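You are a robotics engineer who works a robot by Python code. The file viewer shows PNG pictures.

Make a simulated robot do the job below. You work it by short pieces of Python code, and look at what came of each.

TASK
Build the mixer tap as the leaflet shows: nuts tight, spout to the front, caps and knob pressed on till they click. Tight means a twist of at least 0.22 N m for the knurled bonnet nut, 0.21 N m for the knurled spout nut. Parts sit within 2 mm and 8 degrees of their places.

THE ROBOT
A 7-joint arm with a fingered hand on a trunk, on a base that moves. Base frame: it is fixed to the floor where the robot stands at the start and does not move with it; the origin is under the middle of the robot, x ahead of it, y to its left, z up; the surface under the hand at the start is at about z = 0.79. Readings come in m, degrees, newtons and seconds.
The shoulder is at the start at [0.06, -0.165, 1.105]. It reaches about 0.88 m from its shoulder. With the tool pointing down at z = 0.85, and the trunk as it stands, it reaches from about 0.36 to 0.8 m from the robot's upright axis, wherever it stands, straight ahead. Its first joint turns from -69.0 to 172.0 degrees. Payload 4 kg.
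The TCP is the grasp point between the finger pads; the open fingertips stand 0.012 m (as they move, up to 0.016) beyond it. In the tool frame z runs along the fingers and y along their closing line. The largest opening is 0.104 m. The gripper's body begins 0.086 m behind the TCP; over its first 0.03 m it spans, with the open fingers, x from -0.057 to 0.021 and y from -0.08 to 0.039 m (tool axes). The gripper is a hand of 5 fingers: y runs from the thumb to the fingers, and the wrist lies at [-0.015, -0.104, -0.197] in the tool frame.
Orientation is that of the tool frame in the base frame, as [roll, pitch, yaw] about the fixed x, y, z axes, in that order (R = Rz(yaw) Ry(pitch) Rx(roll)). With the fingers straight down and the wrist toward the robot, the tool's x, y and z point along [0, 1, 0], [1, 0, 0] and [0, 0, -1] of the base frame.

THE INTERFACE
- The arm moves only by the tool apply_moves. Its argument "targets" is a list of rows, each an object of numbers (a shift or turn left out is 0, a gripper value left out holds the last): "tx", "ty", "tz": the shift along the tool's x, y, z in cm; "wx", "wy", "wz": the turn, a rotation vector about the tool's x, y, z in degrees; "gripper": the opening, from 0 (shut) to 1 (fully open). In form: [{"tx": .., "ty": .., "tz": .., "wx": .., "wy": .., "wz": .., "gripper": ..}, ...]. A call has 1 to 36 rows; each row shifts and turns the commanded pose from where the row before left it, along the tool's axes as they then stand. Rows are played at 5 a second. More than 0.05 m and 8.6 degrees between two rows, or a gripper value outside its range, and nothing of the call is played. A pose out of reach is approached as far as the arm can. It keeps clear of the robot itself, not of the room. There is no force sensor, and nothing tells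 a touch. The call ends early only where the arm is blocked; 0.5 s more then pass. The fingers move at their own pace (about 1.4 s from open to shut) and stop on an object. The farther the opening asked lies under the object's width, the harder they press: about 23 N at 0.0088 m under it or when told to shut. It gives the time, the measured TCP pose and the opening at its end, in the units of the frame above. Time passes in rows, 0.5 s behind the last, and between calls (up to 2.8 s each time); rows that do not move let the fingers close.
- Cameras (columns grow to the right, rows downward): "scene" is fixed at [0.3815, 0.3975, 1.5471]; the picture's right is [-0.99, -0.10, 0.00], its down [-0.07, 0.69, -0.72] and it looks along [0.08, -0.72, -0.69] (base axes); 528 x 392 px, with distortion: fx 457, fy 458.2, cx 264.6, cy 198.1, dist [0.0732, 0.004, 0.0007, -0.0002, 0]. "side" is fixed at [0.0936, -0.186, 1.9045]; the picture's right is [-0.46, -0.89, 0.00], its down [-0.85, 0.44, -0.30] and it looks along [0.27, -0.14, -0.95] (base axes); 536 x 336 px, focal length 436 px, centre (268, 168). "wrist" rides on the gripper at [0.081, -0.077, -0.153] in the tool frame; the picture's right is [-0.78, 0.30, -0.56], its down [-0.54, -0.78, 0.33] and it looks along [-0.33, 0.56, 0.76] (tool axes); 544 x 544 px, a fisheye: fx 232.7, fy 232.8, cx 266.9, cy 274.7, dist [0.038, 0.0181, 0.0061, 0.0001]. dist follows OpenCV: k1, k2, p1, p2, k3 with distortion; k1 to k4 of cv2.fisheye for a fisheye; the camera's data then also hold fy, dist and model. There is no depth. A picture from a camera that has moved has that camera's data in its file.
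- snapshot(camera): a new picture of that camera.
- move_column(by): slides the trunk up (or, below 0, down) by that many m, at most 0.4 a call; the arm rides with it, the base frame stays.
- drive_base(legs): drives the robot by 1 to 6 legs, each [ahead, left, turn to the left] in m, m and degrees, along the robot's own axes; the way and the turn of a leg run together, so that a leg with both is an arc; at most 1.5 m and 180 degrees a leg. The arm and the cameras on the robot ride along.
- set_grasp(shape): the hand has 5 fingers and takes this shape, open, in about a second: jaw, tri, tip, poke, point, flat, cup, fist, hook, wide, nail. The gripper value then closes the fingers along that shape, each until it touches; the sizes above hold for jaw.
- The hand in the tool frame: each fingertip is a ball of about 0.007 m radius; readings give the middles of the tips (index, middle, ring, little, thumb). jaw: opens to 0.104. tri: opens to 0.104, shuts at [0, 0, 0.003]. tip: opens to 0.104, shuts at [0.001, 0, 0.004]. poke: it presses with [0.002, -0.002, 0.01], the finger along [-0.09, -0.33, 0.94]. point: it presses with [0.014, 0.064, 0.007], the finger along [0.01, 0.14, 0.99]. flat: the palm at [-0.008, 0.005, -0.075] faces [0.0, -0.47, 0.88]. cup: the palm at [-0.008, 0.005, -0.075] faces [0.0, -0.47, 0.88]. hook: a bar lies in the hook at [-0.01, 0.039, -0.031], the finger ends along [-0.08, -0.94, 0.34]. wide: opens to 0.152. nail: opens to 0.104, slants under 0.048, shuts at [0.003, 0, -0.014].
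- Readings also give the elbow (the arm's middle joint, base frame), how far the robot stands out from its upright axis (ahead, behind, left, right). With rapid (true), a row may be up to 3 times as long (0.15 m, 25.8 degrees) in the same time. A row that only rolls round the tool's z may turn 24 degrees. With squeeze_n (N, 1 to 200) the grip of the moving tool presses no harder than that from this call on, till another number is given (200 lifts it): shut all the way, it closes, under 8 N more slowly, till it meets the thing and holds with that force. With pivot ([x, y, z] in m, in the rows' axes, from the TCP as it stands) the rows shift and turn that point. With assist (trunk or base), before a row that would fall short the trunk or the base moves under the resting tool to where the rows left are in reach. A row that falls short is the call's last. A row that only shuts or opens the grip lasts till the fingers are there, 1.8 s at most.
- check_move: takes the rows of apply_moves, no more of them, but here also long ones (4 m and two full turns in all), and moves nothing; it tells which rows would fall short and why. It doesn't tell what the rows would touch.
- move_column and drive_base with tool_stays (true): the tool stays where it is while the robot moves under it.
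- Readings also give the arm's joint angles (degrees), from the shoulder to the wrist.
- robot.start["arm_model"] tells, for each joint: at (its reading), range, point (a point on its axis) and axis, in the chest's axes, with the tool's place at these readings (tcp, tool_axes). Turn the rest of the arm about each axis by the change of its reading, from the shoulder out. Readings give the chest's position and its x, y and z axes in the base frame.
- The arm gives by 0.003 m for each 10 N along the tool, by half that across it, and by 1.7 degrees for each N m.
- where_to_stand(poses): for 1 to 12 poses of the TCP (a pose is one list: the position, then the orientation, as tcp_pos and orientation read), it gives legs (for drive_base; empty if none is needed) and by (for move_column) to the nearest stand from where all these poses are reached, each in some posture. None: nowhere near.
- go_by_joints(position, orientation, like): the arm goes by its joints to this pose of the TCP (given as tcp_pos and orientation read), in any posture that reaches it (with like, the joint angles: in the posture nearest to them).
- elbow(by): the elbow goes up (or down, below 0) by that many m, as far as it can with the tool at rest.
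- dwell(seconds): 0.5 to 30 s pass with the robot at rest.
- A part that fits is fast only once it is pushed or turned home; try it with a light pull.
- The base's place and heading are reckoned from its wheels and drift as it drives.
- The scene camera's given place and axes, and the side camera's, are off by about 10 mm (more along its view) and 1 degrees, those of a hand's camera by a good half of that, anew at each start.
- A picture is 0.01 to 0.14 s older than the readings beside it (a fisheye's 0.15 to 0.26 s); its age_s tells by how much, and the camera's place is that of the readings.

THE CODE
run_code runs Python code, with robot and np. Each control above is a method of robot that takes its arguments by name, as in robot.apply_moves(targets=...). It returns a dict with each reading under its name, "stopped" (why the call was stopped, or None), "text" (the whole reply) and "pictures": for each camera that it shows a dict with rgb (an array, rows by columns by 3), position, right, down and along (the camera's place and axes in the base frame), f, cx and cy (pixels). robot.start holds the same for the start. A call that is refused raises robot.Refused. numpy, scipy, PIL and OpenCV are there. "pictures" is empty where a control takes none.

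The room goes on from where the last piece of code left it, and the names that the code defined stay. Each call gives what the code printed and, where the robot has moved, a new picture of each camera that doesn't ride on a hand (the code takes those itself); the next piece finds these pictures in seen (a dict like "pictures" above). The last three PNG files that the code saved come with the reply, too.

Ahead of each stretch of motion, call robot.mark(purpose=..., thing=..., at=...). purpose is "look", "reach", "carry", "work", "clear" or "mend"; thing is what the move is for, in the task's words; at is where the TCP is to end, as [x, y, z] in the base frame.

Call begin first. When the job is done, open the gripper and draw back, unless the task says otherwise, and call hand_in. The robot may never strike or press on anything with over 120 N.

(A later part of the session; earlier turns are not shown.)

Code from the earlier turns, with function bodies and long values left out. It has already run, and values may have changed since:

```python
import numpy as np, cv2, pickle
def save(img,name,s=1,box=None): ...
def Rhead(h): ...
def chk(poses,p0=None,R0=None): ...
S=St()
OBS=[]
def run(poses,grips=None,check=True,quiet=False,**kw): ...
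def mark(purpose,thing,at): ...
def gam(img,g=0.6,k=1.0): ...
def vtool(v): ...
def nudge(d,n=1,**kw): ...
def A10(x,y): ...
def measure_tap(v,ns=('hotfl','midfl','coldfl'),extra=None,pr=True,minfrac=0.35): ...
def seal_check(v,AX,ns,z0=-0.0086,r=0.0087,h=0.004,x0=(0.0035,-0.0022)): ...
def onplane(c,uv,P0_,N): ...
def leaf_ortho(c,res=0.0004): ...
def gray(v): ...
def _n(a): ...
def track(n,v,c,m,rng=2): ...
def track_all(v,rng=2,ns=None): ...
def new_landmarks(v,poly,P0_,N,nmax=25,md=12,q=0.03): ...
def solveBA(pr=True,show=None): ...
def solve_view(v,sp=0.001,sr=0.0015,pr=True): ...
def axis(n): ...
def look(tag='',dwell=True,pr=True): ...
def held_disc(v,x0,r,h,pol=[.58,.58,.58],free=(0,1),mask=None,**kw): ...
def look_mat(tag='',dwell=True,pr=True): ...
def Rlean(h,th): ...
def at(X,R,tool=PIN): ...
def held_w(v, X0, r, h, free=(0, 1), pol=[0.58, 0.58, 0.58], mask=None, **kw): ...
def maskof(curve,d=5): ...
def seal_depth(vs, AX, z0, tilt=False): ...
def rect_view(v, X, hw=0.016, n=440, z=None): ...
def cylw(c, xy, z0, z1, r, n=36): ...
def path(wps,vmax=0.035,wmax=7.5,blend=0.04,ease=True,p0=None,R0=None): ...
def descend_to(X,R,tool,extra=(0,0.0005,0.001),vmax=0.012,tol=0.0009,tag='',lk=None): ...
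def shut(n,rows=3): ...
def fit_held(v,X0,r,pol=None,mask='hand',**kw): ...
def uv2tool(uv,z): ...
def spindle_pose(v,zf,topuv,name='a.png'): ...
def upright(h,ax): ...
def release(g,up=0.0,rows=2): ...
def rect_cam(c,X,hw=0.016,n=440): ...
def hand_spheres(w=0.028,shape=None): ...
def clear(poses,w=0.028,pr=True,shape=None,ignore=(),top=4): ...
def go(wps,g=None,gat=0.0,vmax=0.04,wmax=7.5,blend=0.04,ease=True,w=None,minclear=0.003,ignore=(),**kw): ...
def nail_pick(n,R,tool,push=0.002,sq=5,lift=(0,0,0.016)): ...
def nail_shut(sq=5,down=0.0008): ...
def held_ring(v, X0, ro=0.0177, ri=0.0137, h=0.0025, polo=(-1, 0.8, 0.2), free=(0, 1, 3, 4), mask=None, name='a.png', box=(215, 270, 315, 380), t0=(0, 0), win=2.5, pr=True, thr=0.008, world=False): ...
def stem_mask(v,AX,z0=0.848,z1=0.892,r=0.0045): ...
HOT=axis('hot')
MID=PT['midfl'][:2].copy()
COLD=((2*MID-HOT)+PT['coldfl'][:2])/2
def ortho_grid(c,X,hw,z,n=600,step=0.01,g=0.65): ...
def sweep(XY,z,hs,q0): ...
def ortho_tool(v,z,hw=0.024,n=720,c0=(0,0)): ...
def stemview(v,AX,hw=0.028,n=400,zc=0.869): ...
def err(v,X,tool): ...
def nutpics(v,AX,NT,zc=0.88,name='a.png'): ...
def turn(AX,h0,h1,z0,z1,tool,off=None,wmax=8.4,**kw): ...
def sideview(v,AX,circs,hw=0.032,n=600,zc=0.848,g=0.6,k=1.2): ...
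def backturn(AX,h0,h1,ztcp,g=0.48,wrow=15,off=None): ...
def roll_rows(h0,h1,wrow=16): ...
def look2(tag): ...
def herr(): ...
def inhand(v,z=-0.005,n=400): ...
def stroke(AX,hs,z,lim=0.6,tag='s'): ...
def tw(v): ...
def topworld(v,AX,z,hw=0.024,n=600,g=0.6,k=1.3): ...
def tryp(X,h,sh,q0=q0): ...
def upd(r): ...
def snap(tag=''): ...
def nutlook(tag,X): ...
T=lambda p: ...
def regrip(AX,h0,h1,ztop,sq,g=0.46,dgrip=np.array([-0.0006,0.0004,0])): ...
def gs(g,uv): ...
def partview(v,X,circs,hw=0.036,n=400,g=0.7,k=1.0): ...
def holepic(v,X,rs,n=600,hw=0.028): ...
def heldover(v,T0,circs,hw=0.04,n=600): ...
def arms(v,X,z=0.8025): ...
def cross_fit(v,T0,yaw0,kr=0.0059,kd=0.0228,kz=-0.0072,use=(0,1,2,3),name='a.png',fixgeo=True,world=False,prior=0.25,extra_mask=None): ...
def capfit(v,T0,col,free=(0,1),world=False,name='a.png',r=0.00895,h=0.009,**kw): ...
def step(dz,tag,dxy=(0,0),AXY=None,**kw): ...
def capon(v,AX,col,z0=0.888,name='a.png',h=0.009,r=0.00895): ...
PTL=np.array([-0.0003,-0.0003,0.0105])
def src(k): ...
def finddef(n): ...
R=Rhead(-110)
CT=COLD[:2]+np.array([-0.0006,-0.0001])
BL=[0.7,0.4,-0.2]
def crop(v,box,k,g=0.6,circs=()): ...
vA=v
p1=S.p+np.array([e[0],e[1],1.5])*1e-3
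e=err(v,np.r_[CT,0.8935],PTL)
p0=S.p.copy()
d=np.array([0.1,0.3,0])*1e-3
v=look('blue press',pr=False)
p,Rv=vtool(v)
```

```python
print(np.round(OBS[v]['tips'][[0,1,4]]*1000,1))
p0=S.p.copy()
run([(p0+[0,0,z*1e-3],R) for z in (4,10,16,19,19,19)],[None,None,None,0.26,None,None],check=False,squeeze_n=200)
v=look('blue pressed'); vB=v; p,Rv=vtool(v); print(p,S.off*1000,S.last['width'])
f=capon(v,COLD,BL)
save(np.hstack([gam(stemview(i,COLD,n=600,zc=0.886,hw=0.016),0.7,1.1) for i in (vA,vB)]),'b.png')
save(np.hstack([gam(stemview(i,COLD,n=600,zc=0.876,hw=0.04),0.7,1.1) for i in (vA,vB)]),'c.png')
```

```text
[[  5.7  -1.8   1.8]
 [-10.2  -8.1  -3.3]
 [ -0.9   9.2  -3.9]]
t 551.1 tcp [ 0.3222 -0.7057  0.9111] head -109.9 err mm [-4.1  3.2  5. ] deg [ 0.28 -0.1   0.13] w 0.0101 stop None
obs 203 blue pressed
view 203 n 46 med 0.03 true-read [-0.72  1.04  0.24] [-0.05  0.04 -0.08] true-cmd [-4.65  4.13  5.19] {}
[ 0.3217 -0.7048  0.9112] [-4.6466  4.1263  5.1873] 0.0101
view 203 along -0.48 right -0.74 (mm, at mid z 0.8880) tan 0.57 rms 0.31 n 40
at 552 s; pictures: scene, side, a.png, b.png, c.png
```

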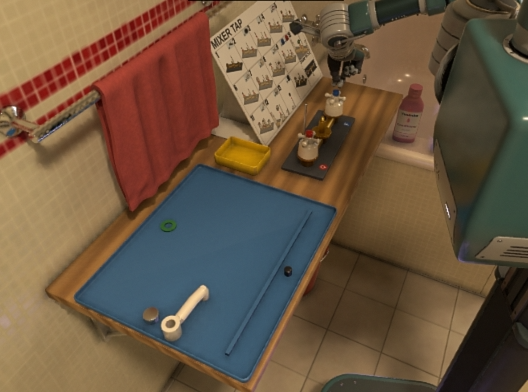

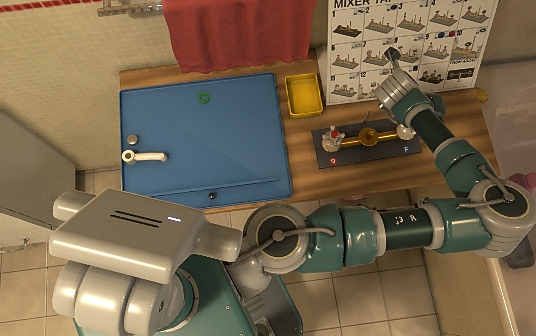

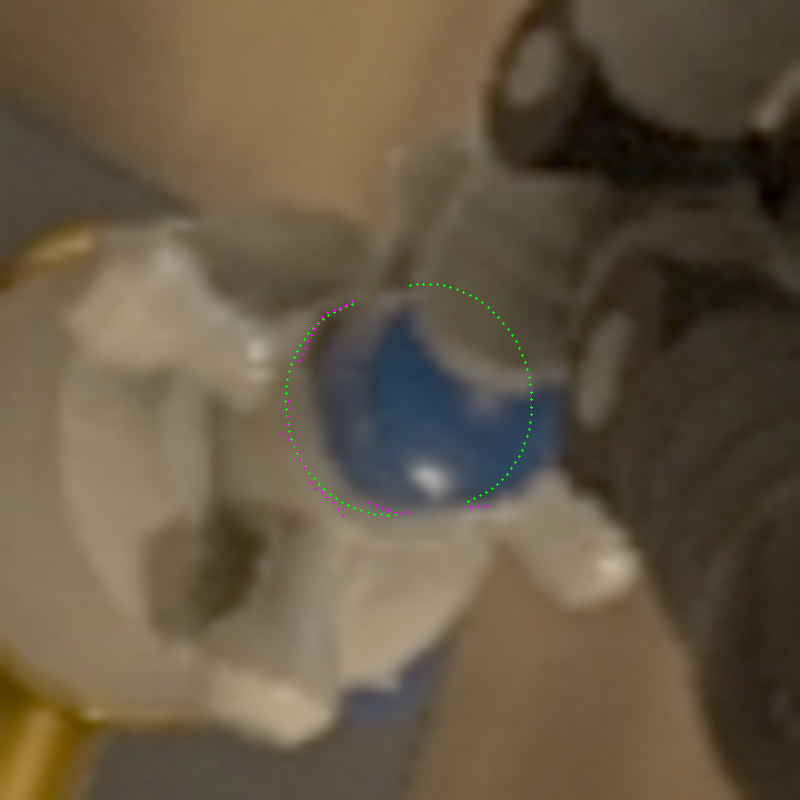

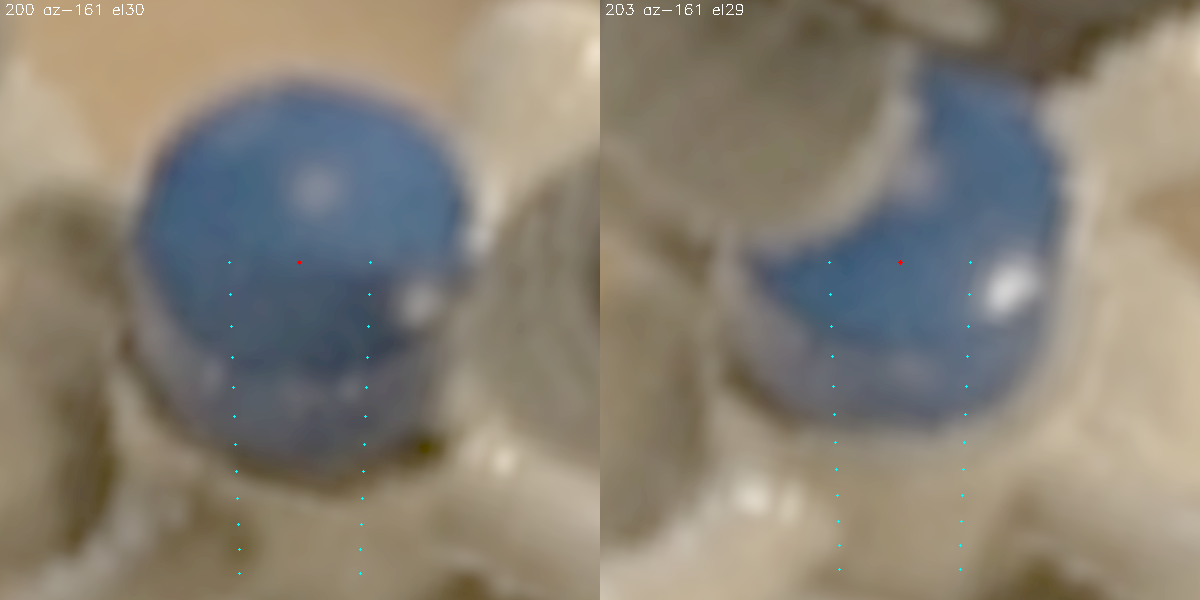

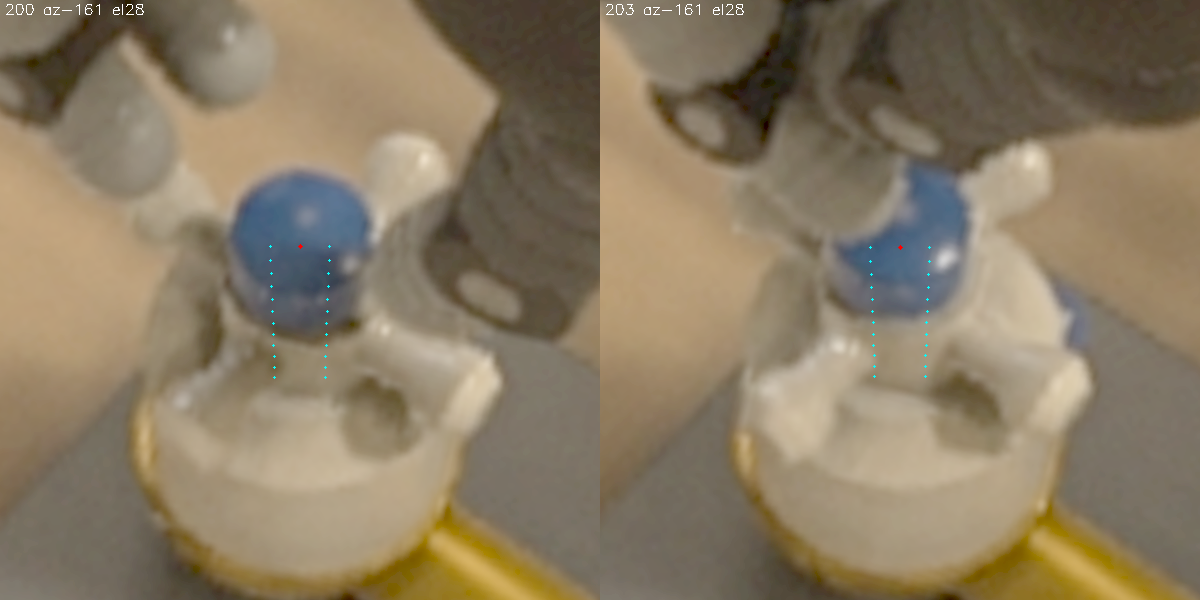

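```python
print(np.round(OBS[v]['tips']*1000,1), S.g)
for i in (186,187,188,201,202): print(i,np.round(OBS[i]['tips'][[0,1,4]]*1000,1).tolist())
print(S.last['text'][:1500])
save(crop(v,(190,240,370,420),5),'a.png')
```

```text
[[  6.7   2.5  -1.3]
 [ -9.2  -5.3  -6.2]
 [-25.7  -7.8 -54.8]
 [-35.   -9.2 -62.3]
 [  0.   10.3  -6.2]] 0.26
186 [[9.1, 19.7, 4.2], [-9.5, 18.8, 4.3], [-0.5, -20.5, 2.5]]
187 [[9.0, 2.1, 3.9], [-8.8, 2.2, 2.1], [0.4, -5.3, 2.9]]
188 [[9.0, 2.1, 3.9], [-8.8, 2.2, 2.1], [-0.2, -4.3, 2.0]]
201 [[9.2, 3.9, 5.2], [-8.1, 3.5, 4.7], [-0.6, -9.7, 3.2]]
202 [[5.7, -1.8, 1.8], [-10.2, -8.1, -3.3], [-0.9, 9.2, -3.9]]
t: 551.8
tcp_pos: [0.3198, -0.705, 0.911]
orientation: [-179.7, 0.0, -19.9]
width: 0.0101
shape: tri
fingertips: [[0.0067, 0.0025, -0.0013], [-0.0092, -0.0053, -0.0062], [-0.0257, -0.0078, -0.0548], [-0.035, -0.0092, -0.0623], [0.0, 0.0103, -0.0062]]
joint angles: [93.2, 114.7, -116.2, 106.8, -134.7, 80.7, -65.8]
elbow: [0.0481, -0.5449, 1.2337]
trunk travel left (down, up): [-0.742, 0.168]
robot x, y, heading: [0.1132, -0.0676, -0.1]
stands out: [0.276, 0.24, 0.24, 0.681]
chest position: [0.1133, -0.071, 1.249]
chest axes: [[1.0, 0.0011, 0.0], [-0.0011, 1.0, 0.0045], [0.0, -0.0045, 1.0]]
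at 552 s; pictures: a.png
```

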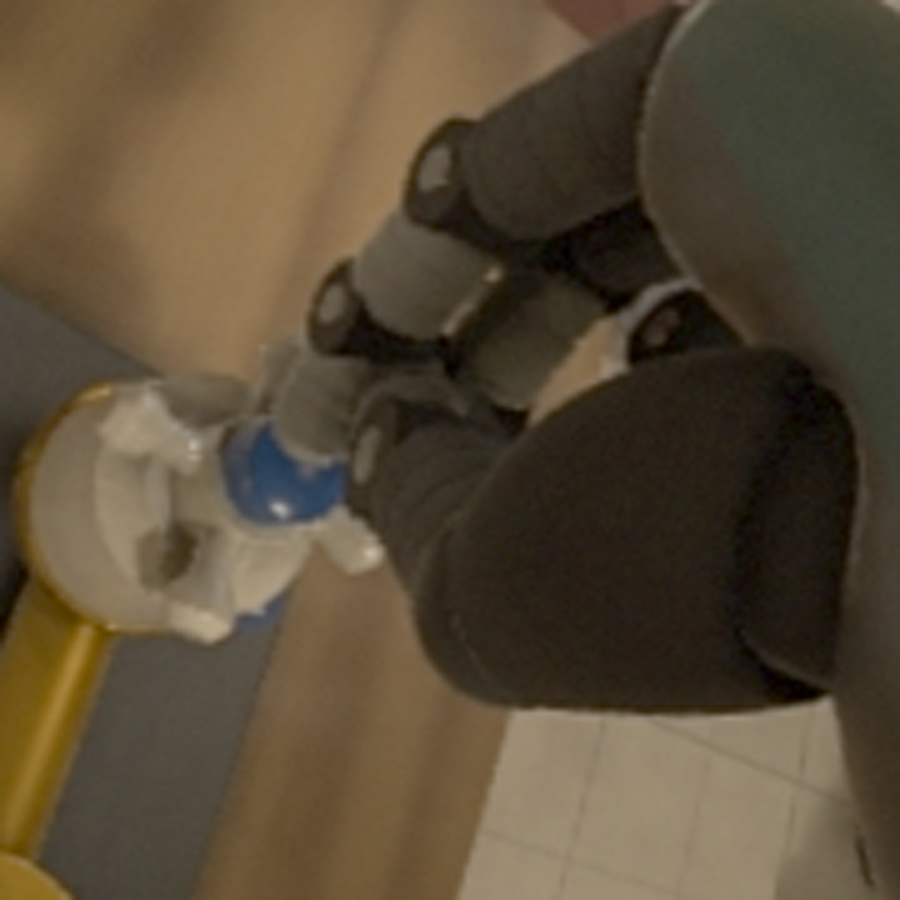

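```python
mark('mend','blue cap',np.r_[COLD[:2],0.917])
p1=S.p+[0,0,0.006]
run([(p1,R)]*3,[0.55,None,None],check=False,squeeze_n=200)
print(np.round(np.array(S.last['fingertips'])*1000,1),S.last['width'])
v=look('blue untangle'); print(np.round(OBS[v]['tips']*1000,1),S.last['width'])
save(crop(v,(190,240,370,420),5),'a.png')
```

```text
t 553.4 tcp [ 0.3218 -0.704   0.9169] head -109.9 err mm [-4.5  4.9  4.8] deg [ 0.32 -0.01  0.13] w 0.047 stop None
[[  7.9  35.3   3.9]
 [ -8.7  33.3   4.1]
 [-25.7  -7.8 -54.8]
 [-35.   -9.2 -62.3]
 [  0.1 -32.9   2.8]] 0.047
obs 204 blue untangle
view 204 n 49 med 0.04 true-read [-0.62 -0.8   0.46] [-0.04  0.06 -0.  ] true-cmd [-5.15  4.09  5.31] {}
[[  8.8  35.    3.8]
 [ -8.5  34.7   3.4]
 [-25.7  -7.8 -54.8]
 [-35.   -9.2 -62.3]
 [  1.  -35.7   3.3]] 0.0561
at 554 s; pictures: scene, side, a.png
```

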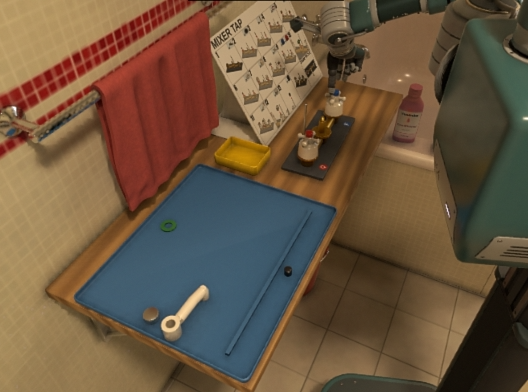

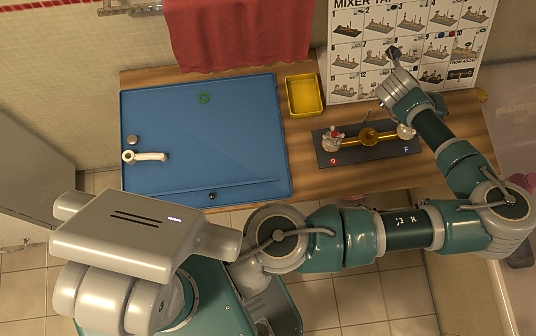

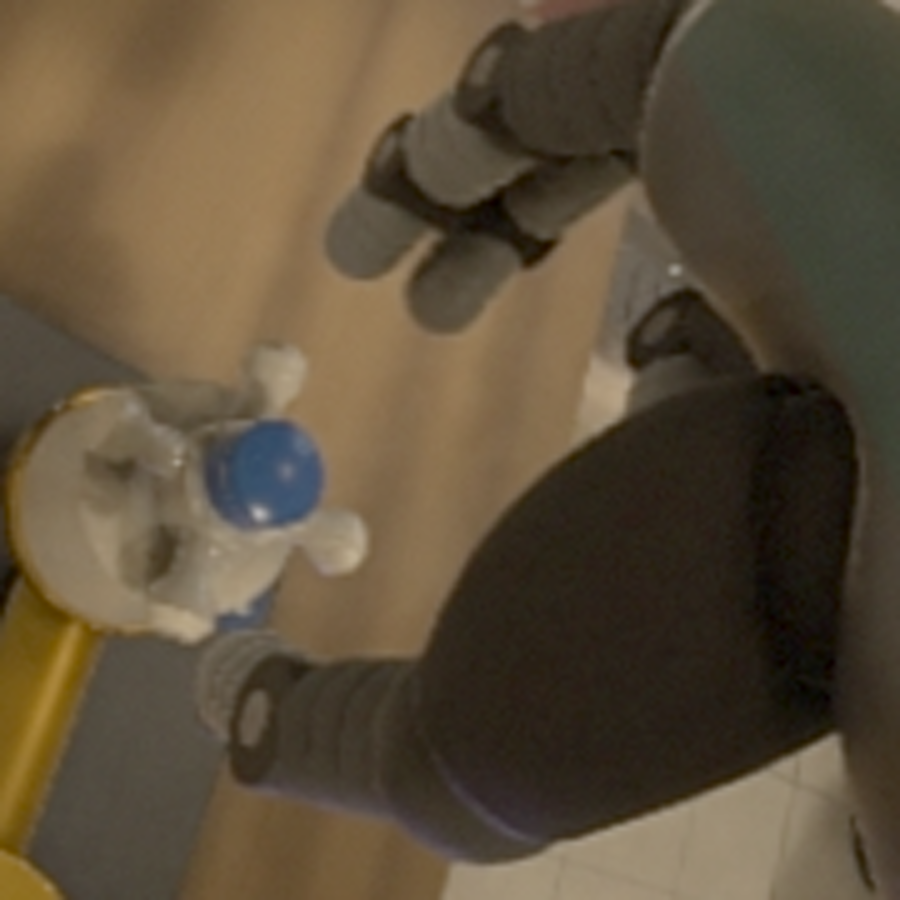

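```python
vB=v
f=capon(v,COLD+np.array([-0.002,-0.0005,0])[:len(COLD)],BL)
print((f['c'][:2]-COLD[:2])*1000)
save(np.hstack([sideview(i,COLD,[(0.009,0.8925),(0.009,0.8835),(0.024,0.831)],hw=0.04,n=700,zc=0.868,g=0.7) for i in (vA,vB)]),'b.png')
```

```text
view 204 along 0.10 right -0.10 (mm, at mid z 0.8880) tan 0.56 rms 0.11 n 84
[-2.0644 -0.6257]
at 554 s; pictures: a.png, b.png
```

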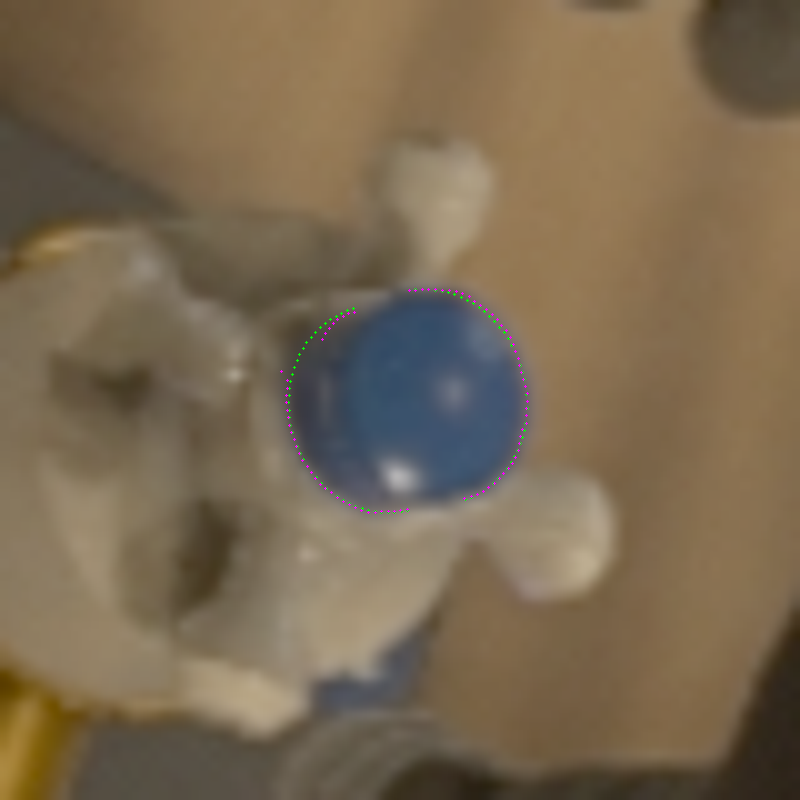

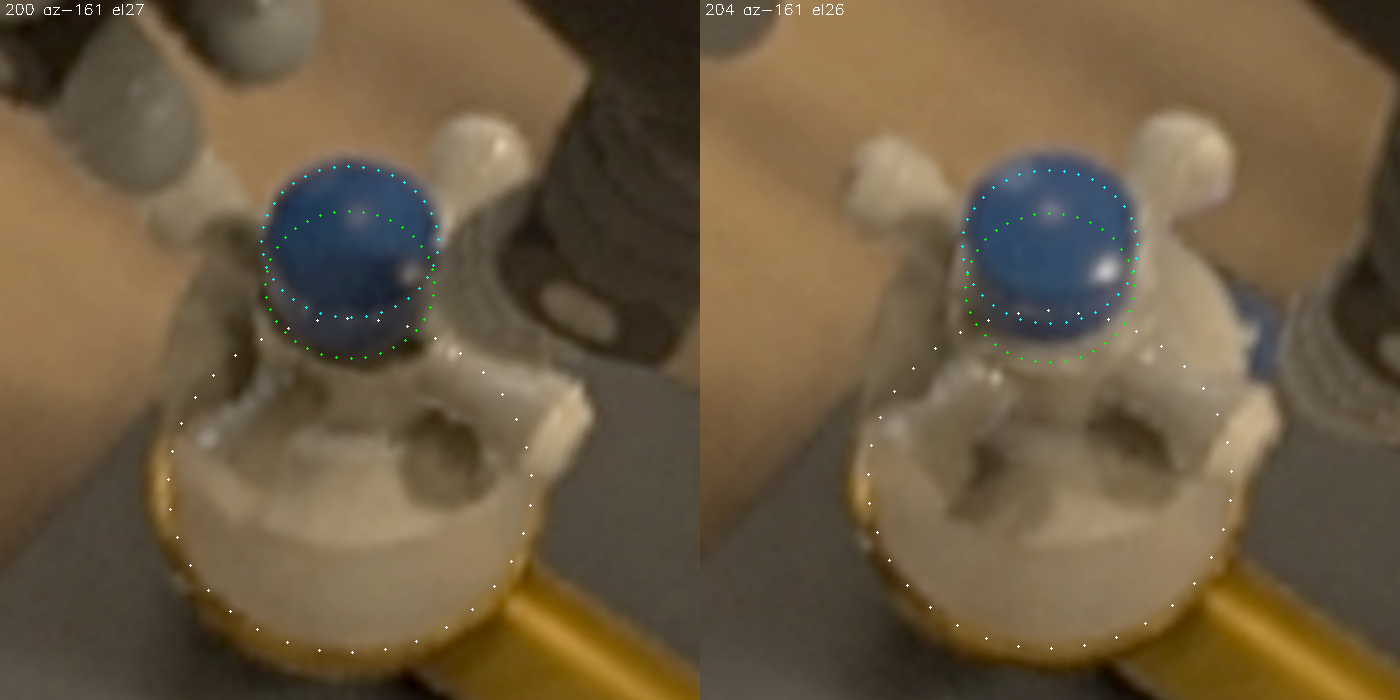

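```python
mark('work','blue cap',np.r_[COLD[:2],0.895])
R=Rhead(-56); S.offR=np.eye(3)
t=at(np.r_[COLD[:2]+[-0.001,-0.0003],0.910],R,np.zeros(3))
ps=path([(t,R)],0.02,wmax=7.5); print(chk(ps,S.p,S.R)); clear(ps,0.04,ignore=('coldsp',))
go([(t,R)],vmax=0.02,g=0.32,w=0.04,ignore=('coldsp',))
v=look('blue 2nd view'); print(S.off*1000,S.last['width'])
f2=capon(v,COLD+np.array([-0.0015,-0.0005,0])[:len(COLD)],BL); print((f2['c'][:2]-COLD[:2])*1000)
save(np.hstack([sideview(i,COLD,[(0.009,0.8925),(0.009,0.8835),(0.024,0.831)],hw=0.04,n=700,zc=0.868,g=0.7) for i in (vB,v)]),'b.png')
```

```text
every row is in reach
{'coldcr': (0.0122, 'tipT'), 'coldsh': (0.0272, 'tipT'), 'coldnut': (0.0398, 'tipT'), 'coldfl': (0.063, 'tipT')}
t 556.8 tcp [ 0.3231 -0.7028  0.9094] head -55.9 err mm [-2.9  5.8  4.7] deg [0.25 0.17 0.13] w 0.0315 stop None
obs 205 blue 2nd view
view 205 n 74 med 0.06 true-read [-1.48 -0.25  0.46] [ 0.07 -0.1  -0.19] true-cmd [-4.42  5.5   5.07] {}
[-4.4236  5.5031  5.0697] 0.0315
view 205 along 0.41 right 0.28 (mm, at mid z 0.8880) tan 0.58 rms 0.17 n 80
[-1.887  -0.8085]
at 557 s; pictures: scene, side, a.png, b.png
```

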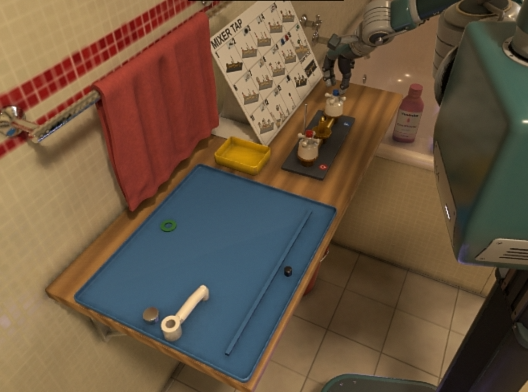

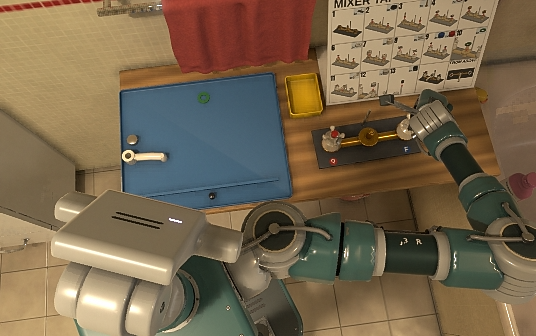

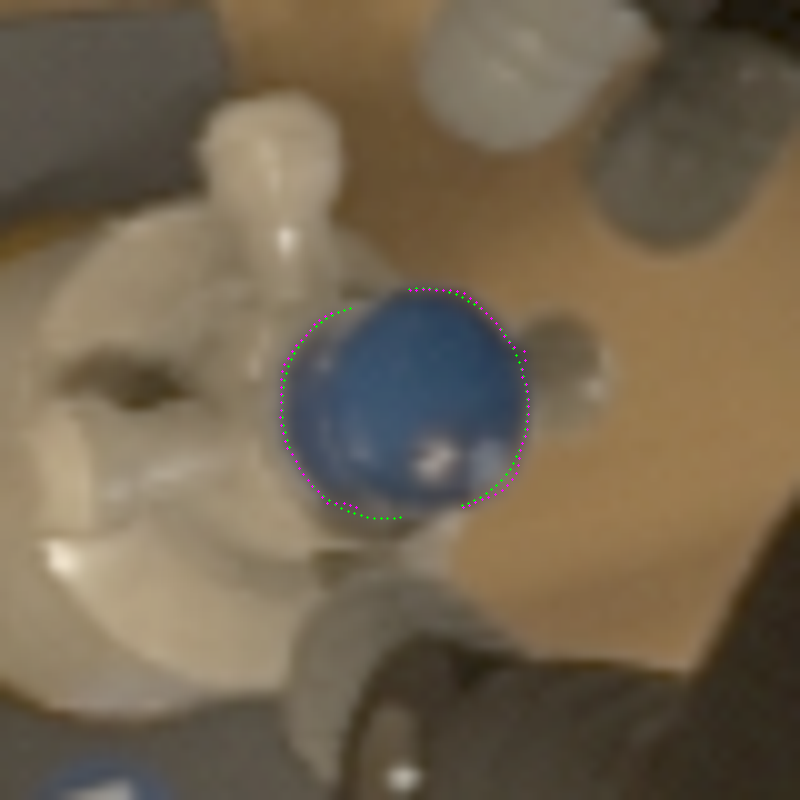

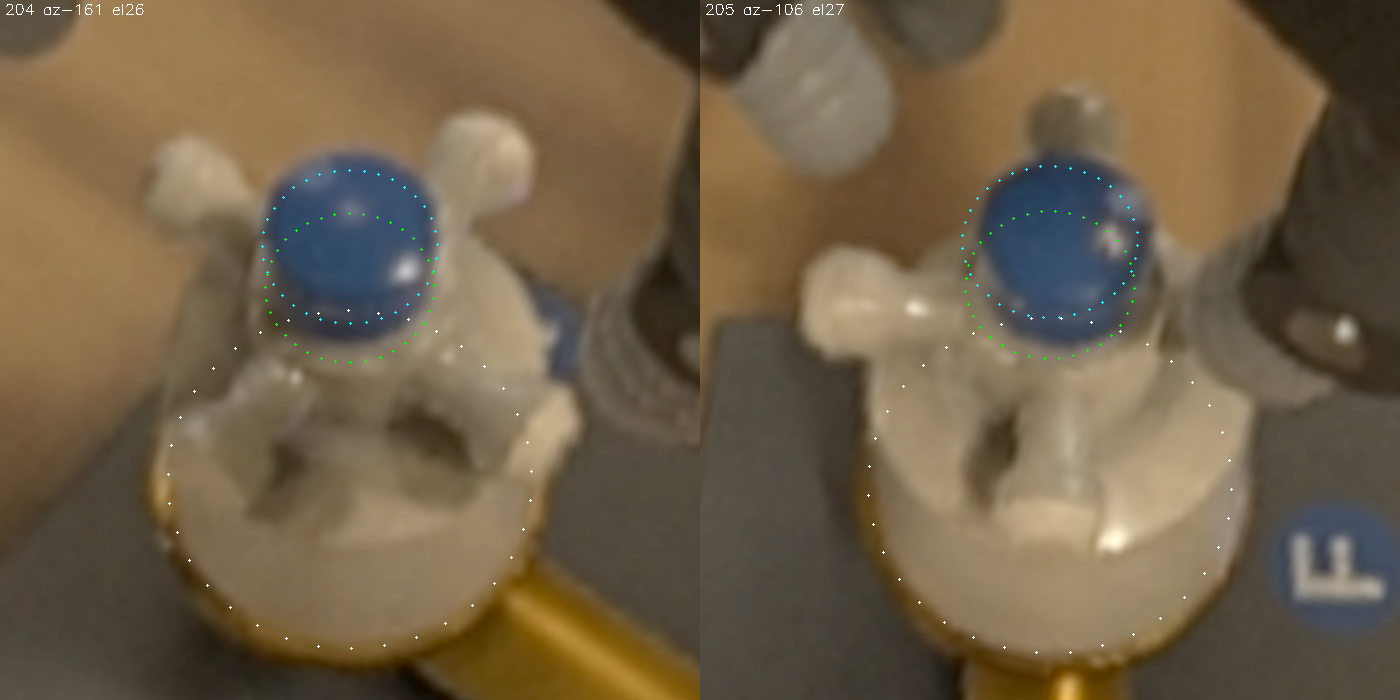

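```python
e=err(v,np.r_[COLD[:2],0.888],np.array([0,0,0.007])); print(e)
p0=S.p.copy(); d=np.r_[e[:2],0]*1e-3
run([(p0+d+[0,0,e[2]*k*1e-3],R) for k in (0.3,0.7,0.97,1)],[0.25,None,None,None],check=False)
run([(S.p,R)],[0.0],check=False,squeeze_n=3)
log=[]
v=look('blue pinch',pr=False); log.append(v); p,Rv=vtool(v); print((p[:2]-COLD[:2])*1000,p[2],S.off*1000,S.last['width'],np.round(OBS[v]['tips'][[0,1,4]]*1000,1).tolist())
f=capon(v,COLD,BL); print((f['c'][:2]-COLD[:2])*1000)
save(np.hstack([sideview(i,COLD,[(0.009,0.8925),(0.009,0.8835),(0.024,0.831)],hw=0.04,n=700,zc=0.868,g=0.7) for i in (205,v)]),'b.png')
```

```text
[  0.284   -1.1514 -14.7641]
t 558.3 tcp [ 0.3236 -0.7048  0.8945] head -55.9 err mm [-2.7  4.9  4.6] deg [0.25 0.17 0.13] w 0.0261 stop None
t 559.7 tcp [ 0.3232 -0.7045  0.8948] head -55.9 err mm [-3.1  5.2  4.9] deg [0.25 0.17 0.13] w 0.0112 stop None
obs 206 blue pinch
[0.3526 0.0485] 0.8948801741994419 [-4.0792  5.5901  4.95  ] 0.0101 [[9.2, 10.9, 3.8], [-9.7, 11.9, 4.5], [-0.2, -15.7, 2.3]]
view 206 along 1.46 right 0.58 (mm, at mid z 0.8880) tan 0.63 rms 0.15 n 58
[-0.9746 -1.237 ]
at 560 s; pictures: scene, side, a.png, b.png
```

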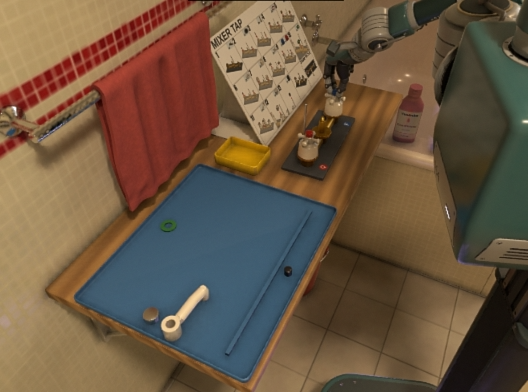

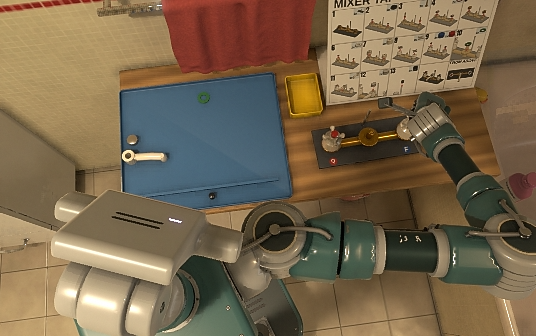

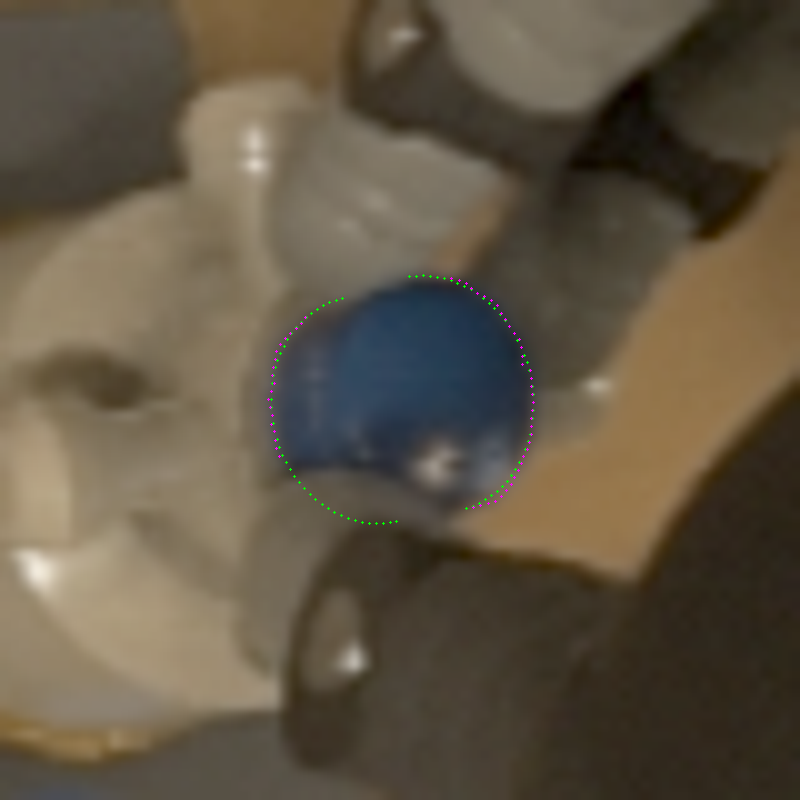

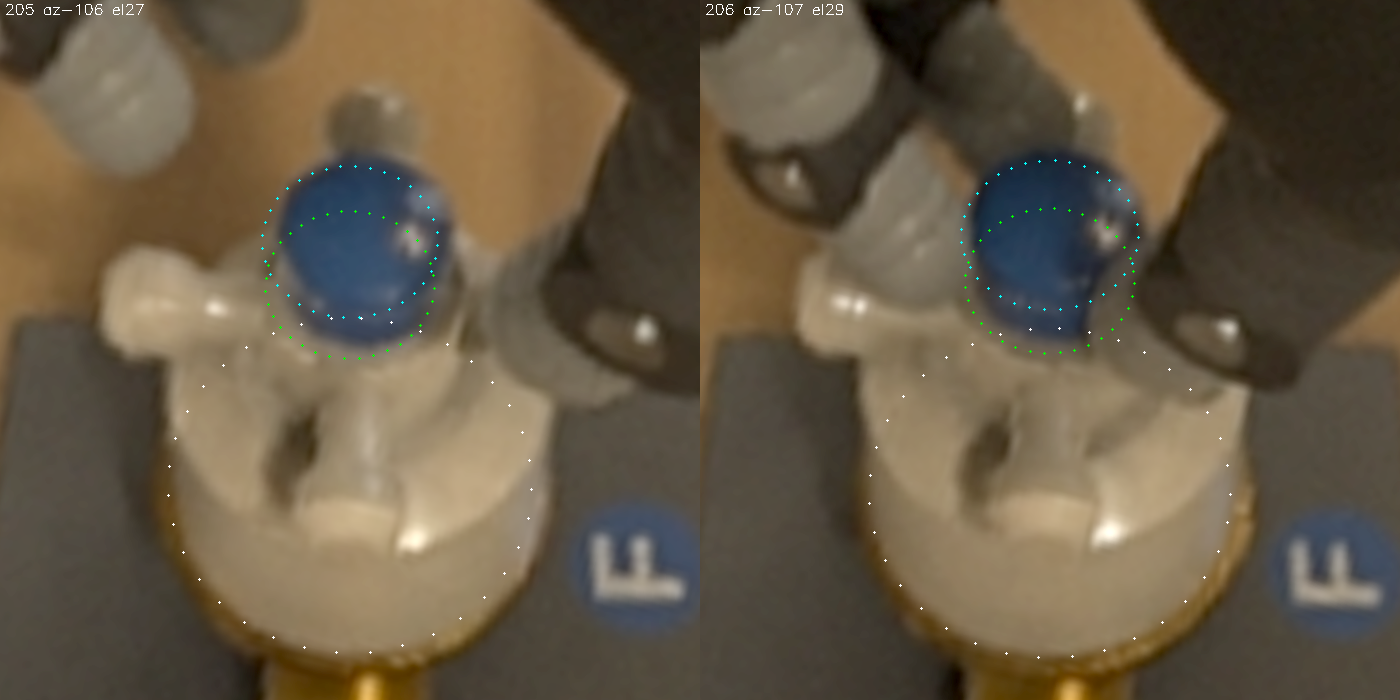

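```python
v=step(+6,'light pull',dxy=(0.6,0.8))
f=capon(v,COLD,BL); print((f['c'][:2]-COLD[:2])*1000)
save(np.hstack([sideview(i,COLD,[(0.009,0.8925),(0.009,0.8835),(0.024,0.831)],hw=0.04,n=700,zc=0.868,g=0.7) for i in (206,v)]),'b.png')
```

```text
obs 207 light pull
light pull cmd z 0.8959 true z 0.8991 give 3.21 xy [ 322.4 -703.2] [[9.2, 10.9, 3.8], [-9.7, 11.9, 4.5], [-0.2, -15.7, 2.3]] 0.0096
view 207 along 1.38 right 0.76 (mm, at mid z 0.8880) tan 0.62 rms 0.32 n 56
[-1.1248 -1.1061]
at 561 s; pictures: scene, side, a.png, b.png
```

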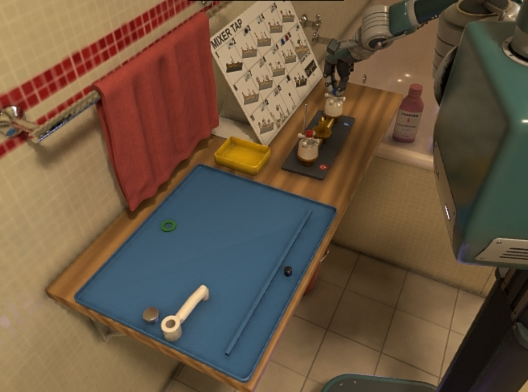

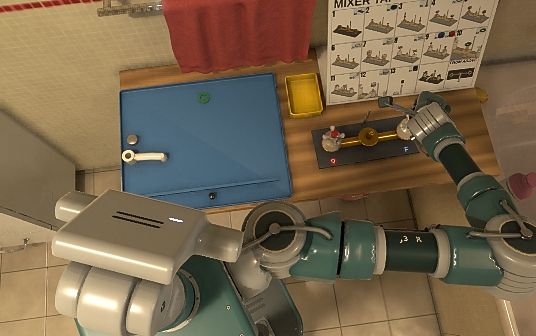

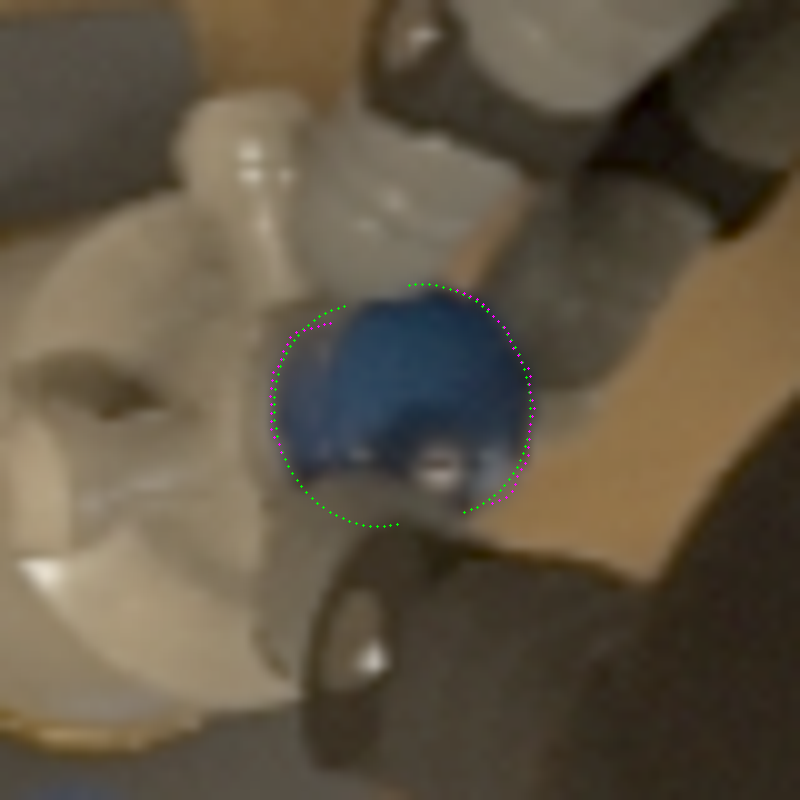

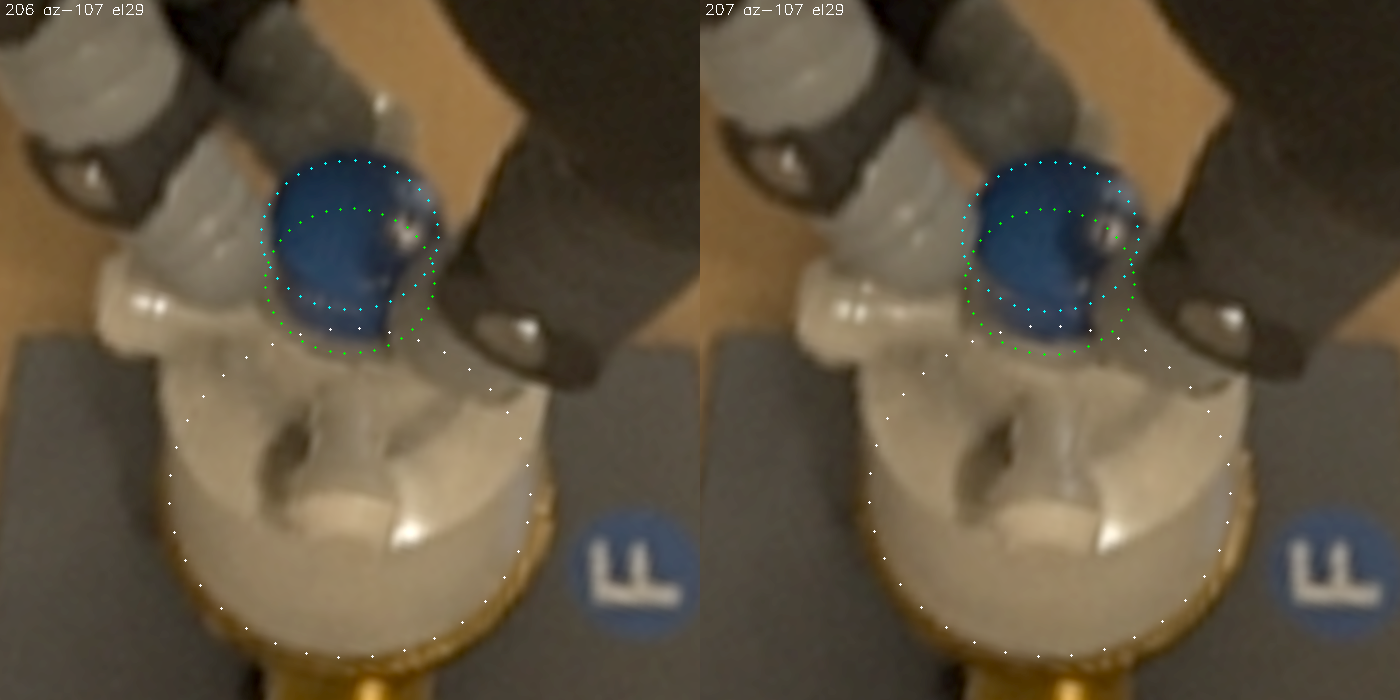

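```python
mark('clear','blue cap',np.r_[COLD[:2],0.915])
p0=S.p.copy()
run([(p0,R),(p0,R),(p0+[0,0,0.004],R),(p0+[0,0,0.011],R),(p0+[0,0,0.017],R)],[0.32,None,None,None,None],check=False,squeeze_n=200)
v=look('blue done'); f=capon(v,COLD,BL); print((f['c'][:2]-COLD[:2])*1000)
save(np.hstack([sideview(i,COLD,[(0.009,0.8925),(0.009,0.8835),(0.024,0.831)],hw=0.04,n=700,zc=0.868,g=0.7) for i in (205,v)]),'b.png')
save(np.hstack([sideview(v,MID,[(0.0075,0.831),(0.0075,0.860),(0.026,0.831),(0.005,0.876)],hw=0.045,n=700,zc=0.853,g=0.7),sideview(v,HOT,[(0.009,0.8925),(0.009,0.8835),(0.024,0.831)],hw=0.045,n=700,zc=0.868,g=0.7)]),'c.png')
```

```text
t 563.9 tcp [ 0.3242 -0.7031  0.9178] head -56.1 err mm [-2.7  5.8  4.9] deg [ 0.36  0.   -0.07] w 0.032 stop None
obs 208 blue done
view 208 n 71 med 0.06 true-read [-1.85  0.54  0.37] [-0.06  0.06  0.01] true-cmd [-4.87  6.55  5.34] {}
view 208 along 0.37 right 0.69 (mm, at mid z 0.8880) tan 0.55 rms 0.10 n 78
[-0.7685 -0.1591]
at 564 s; pictures: scene, side, a.png, b.png, c.png
```

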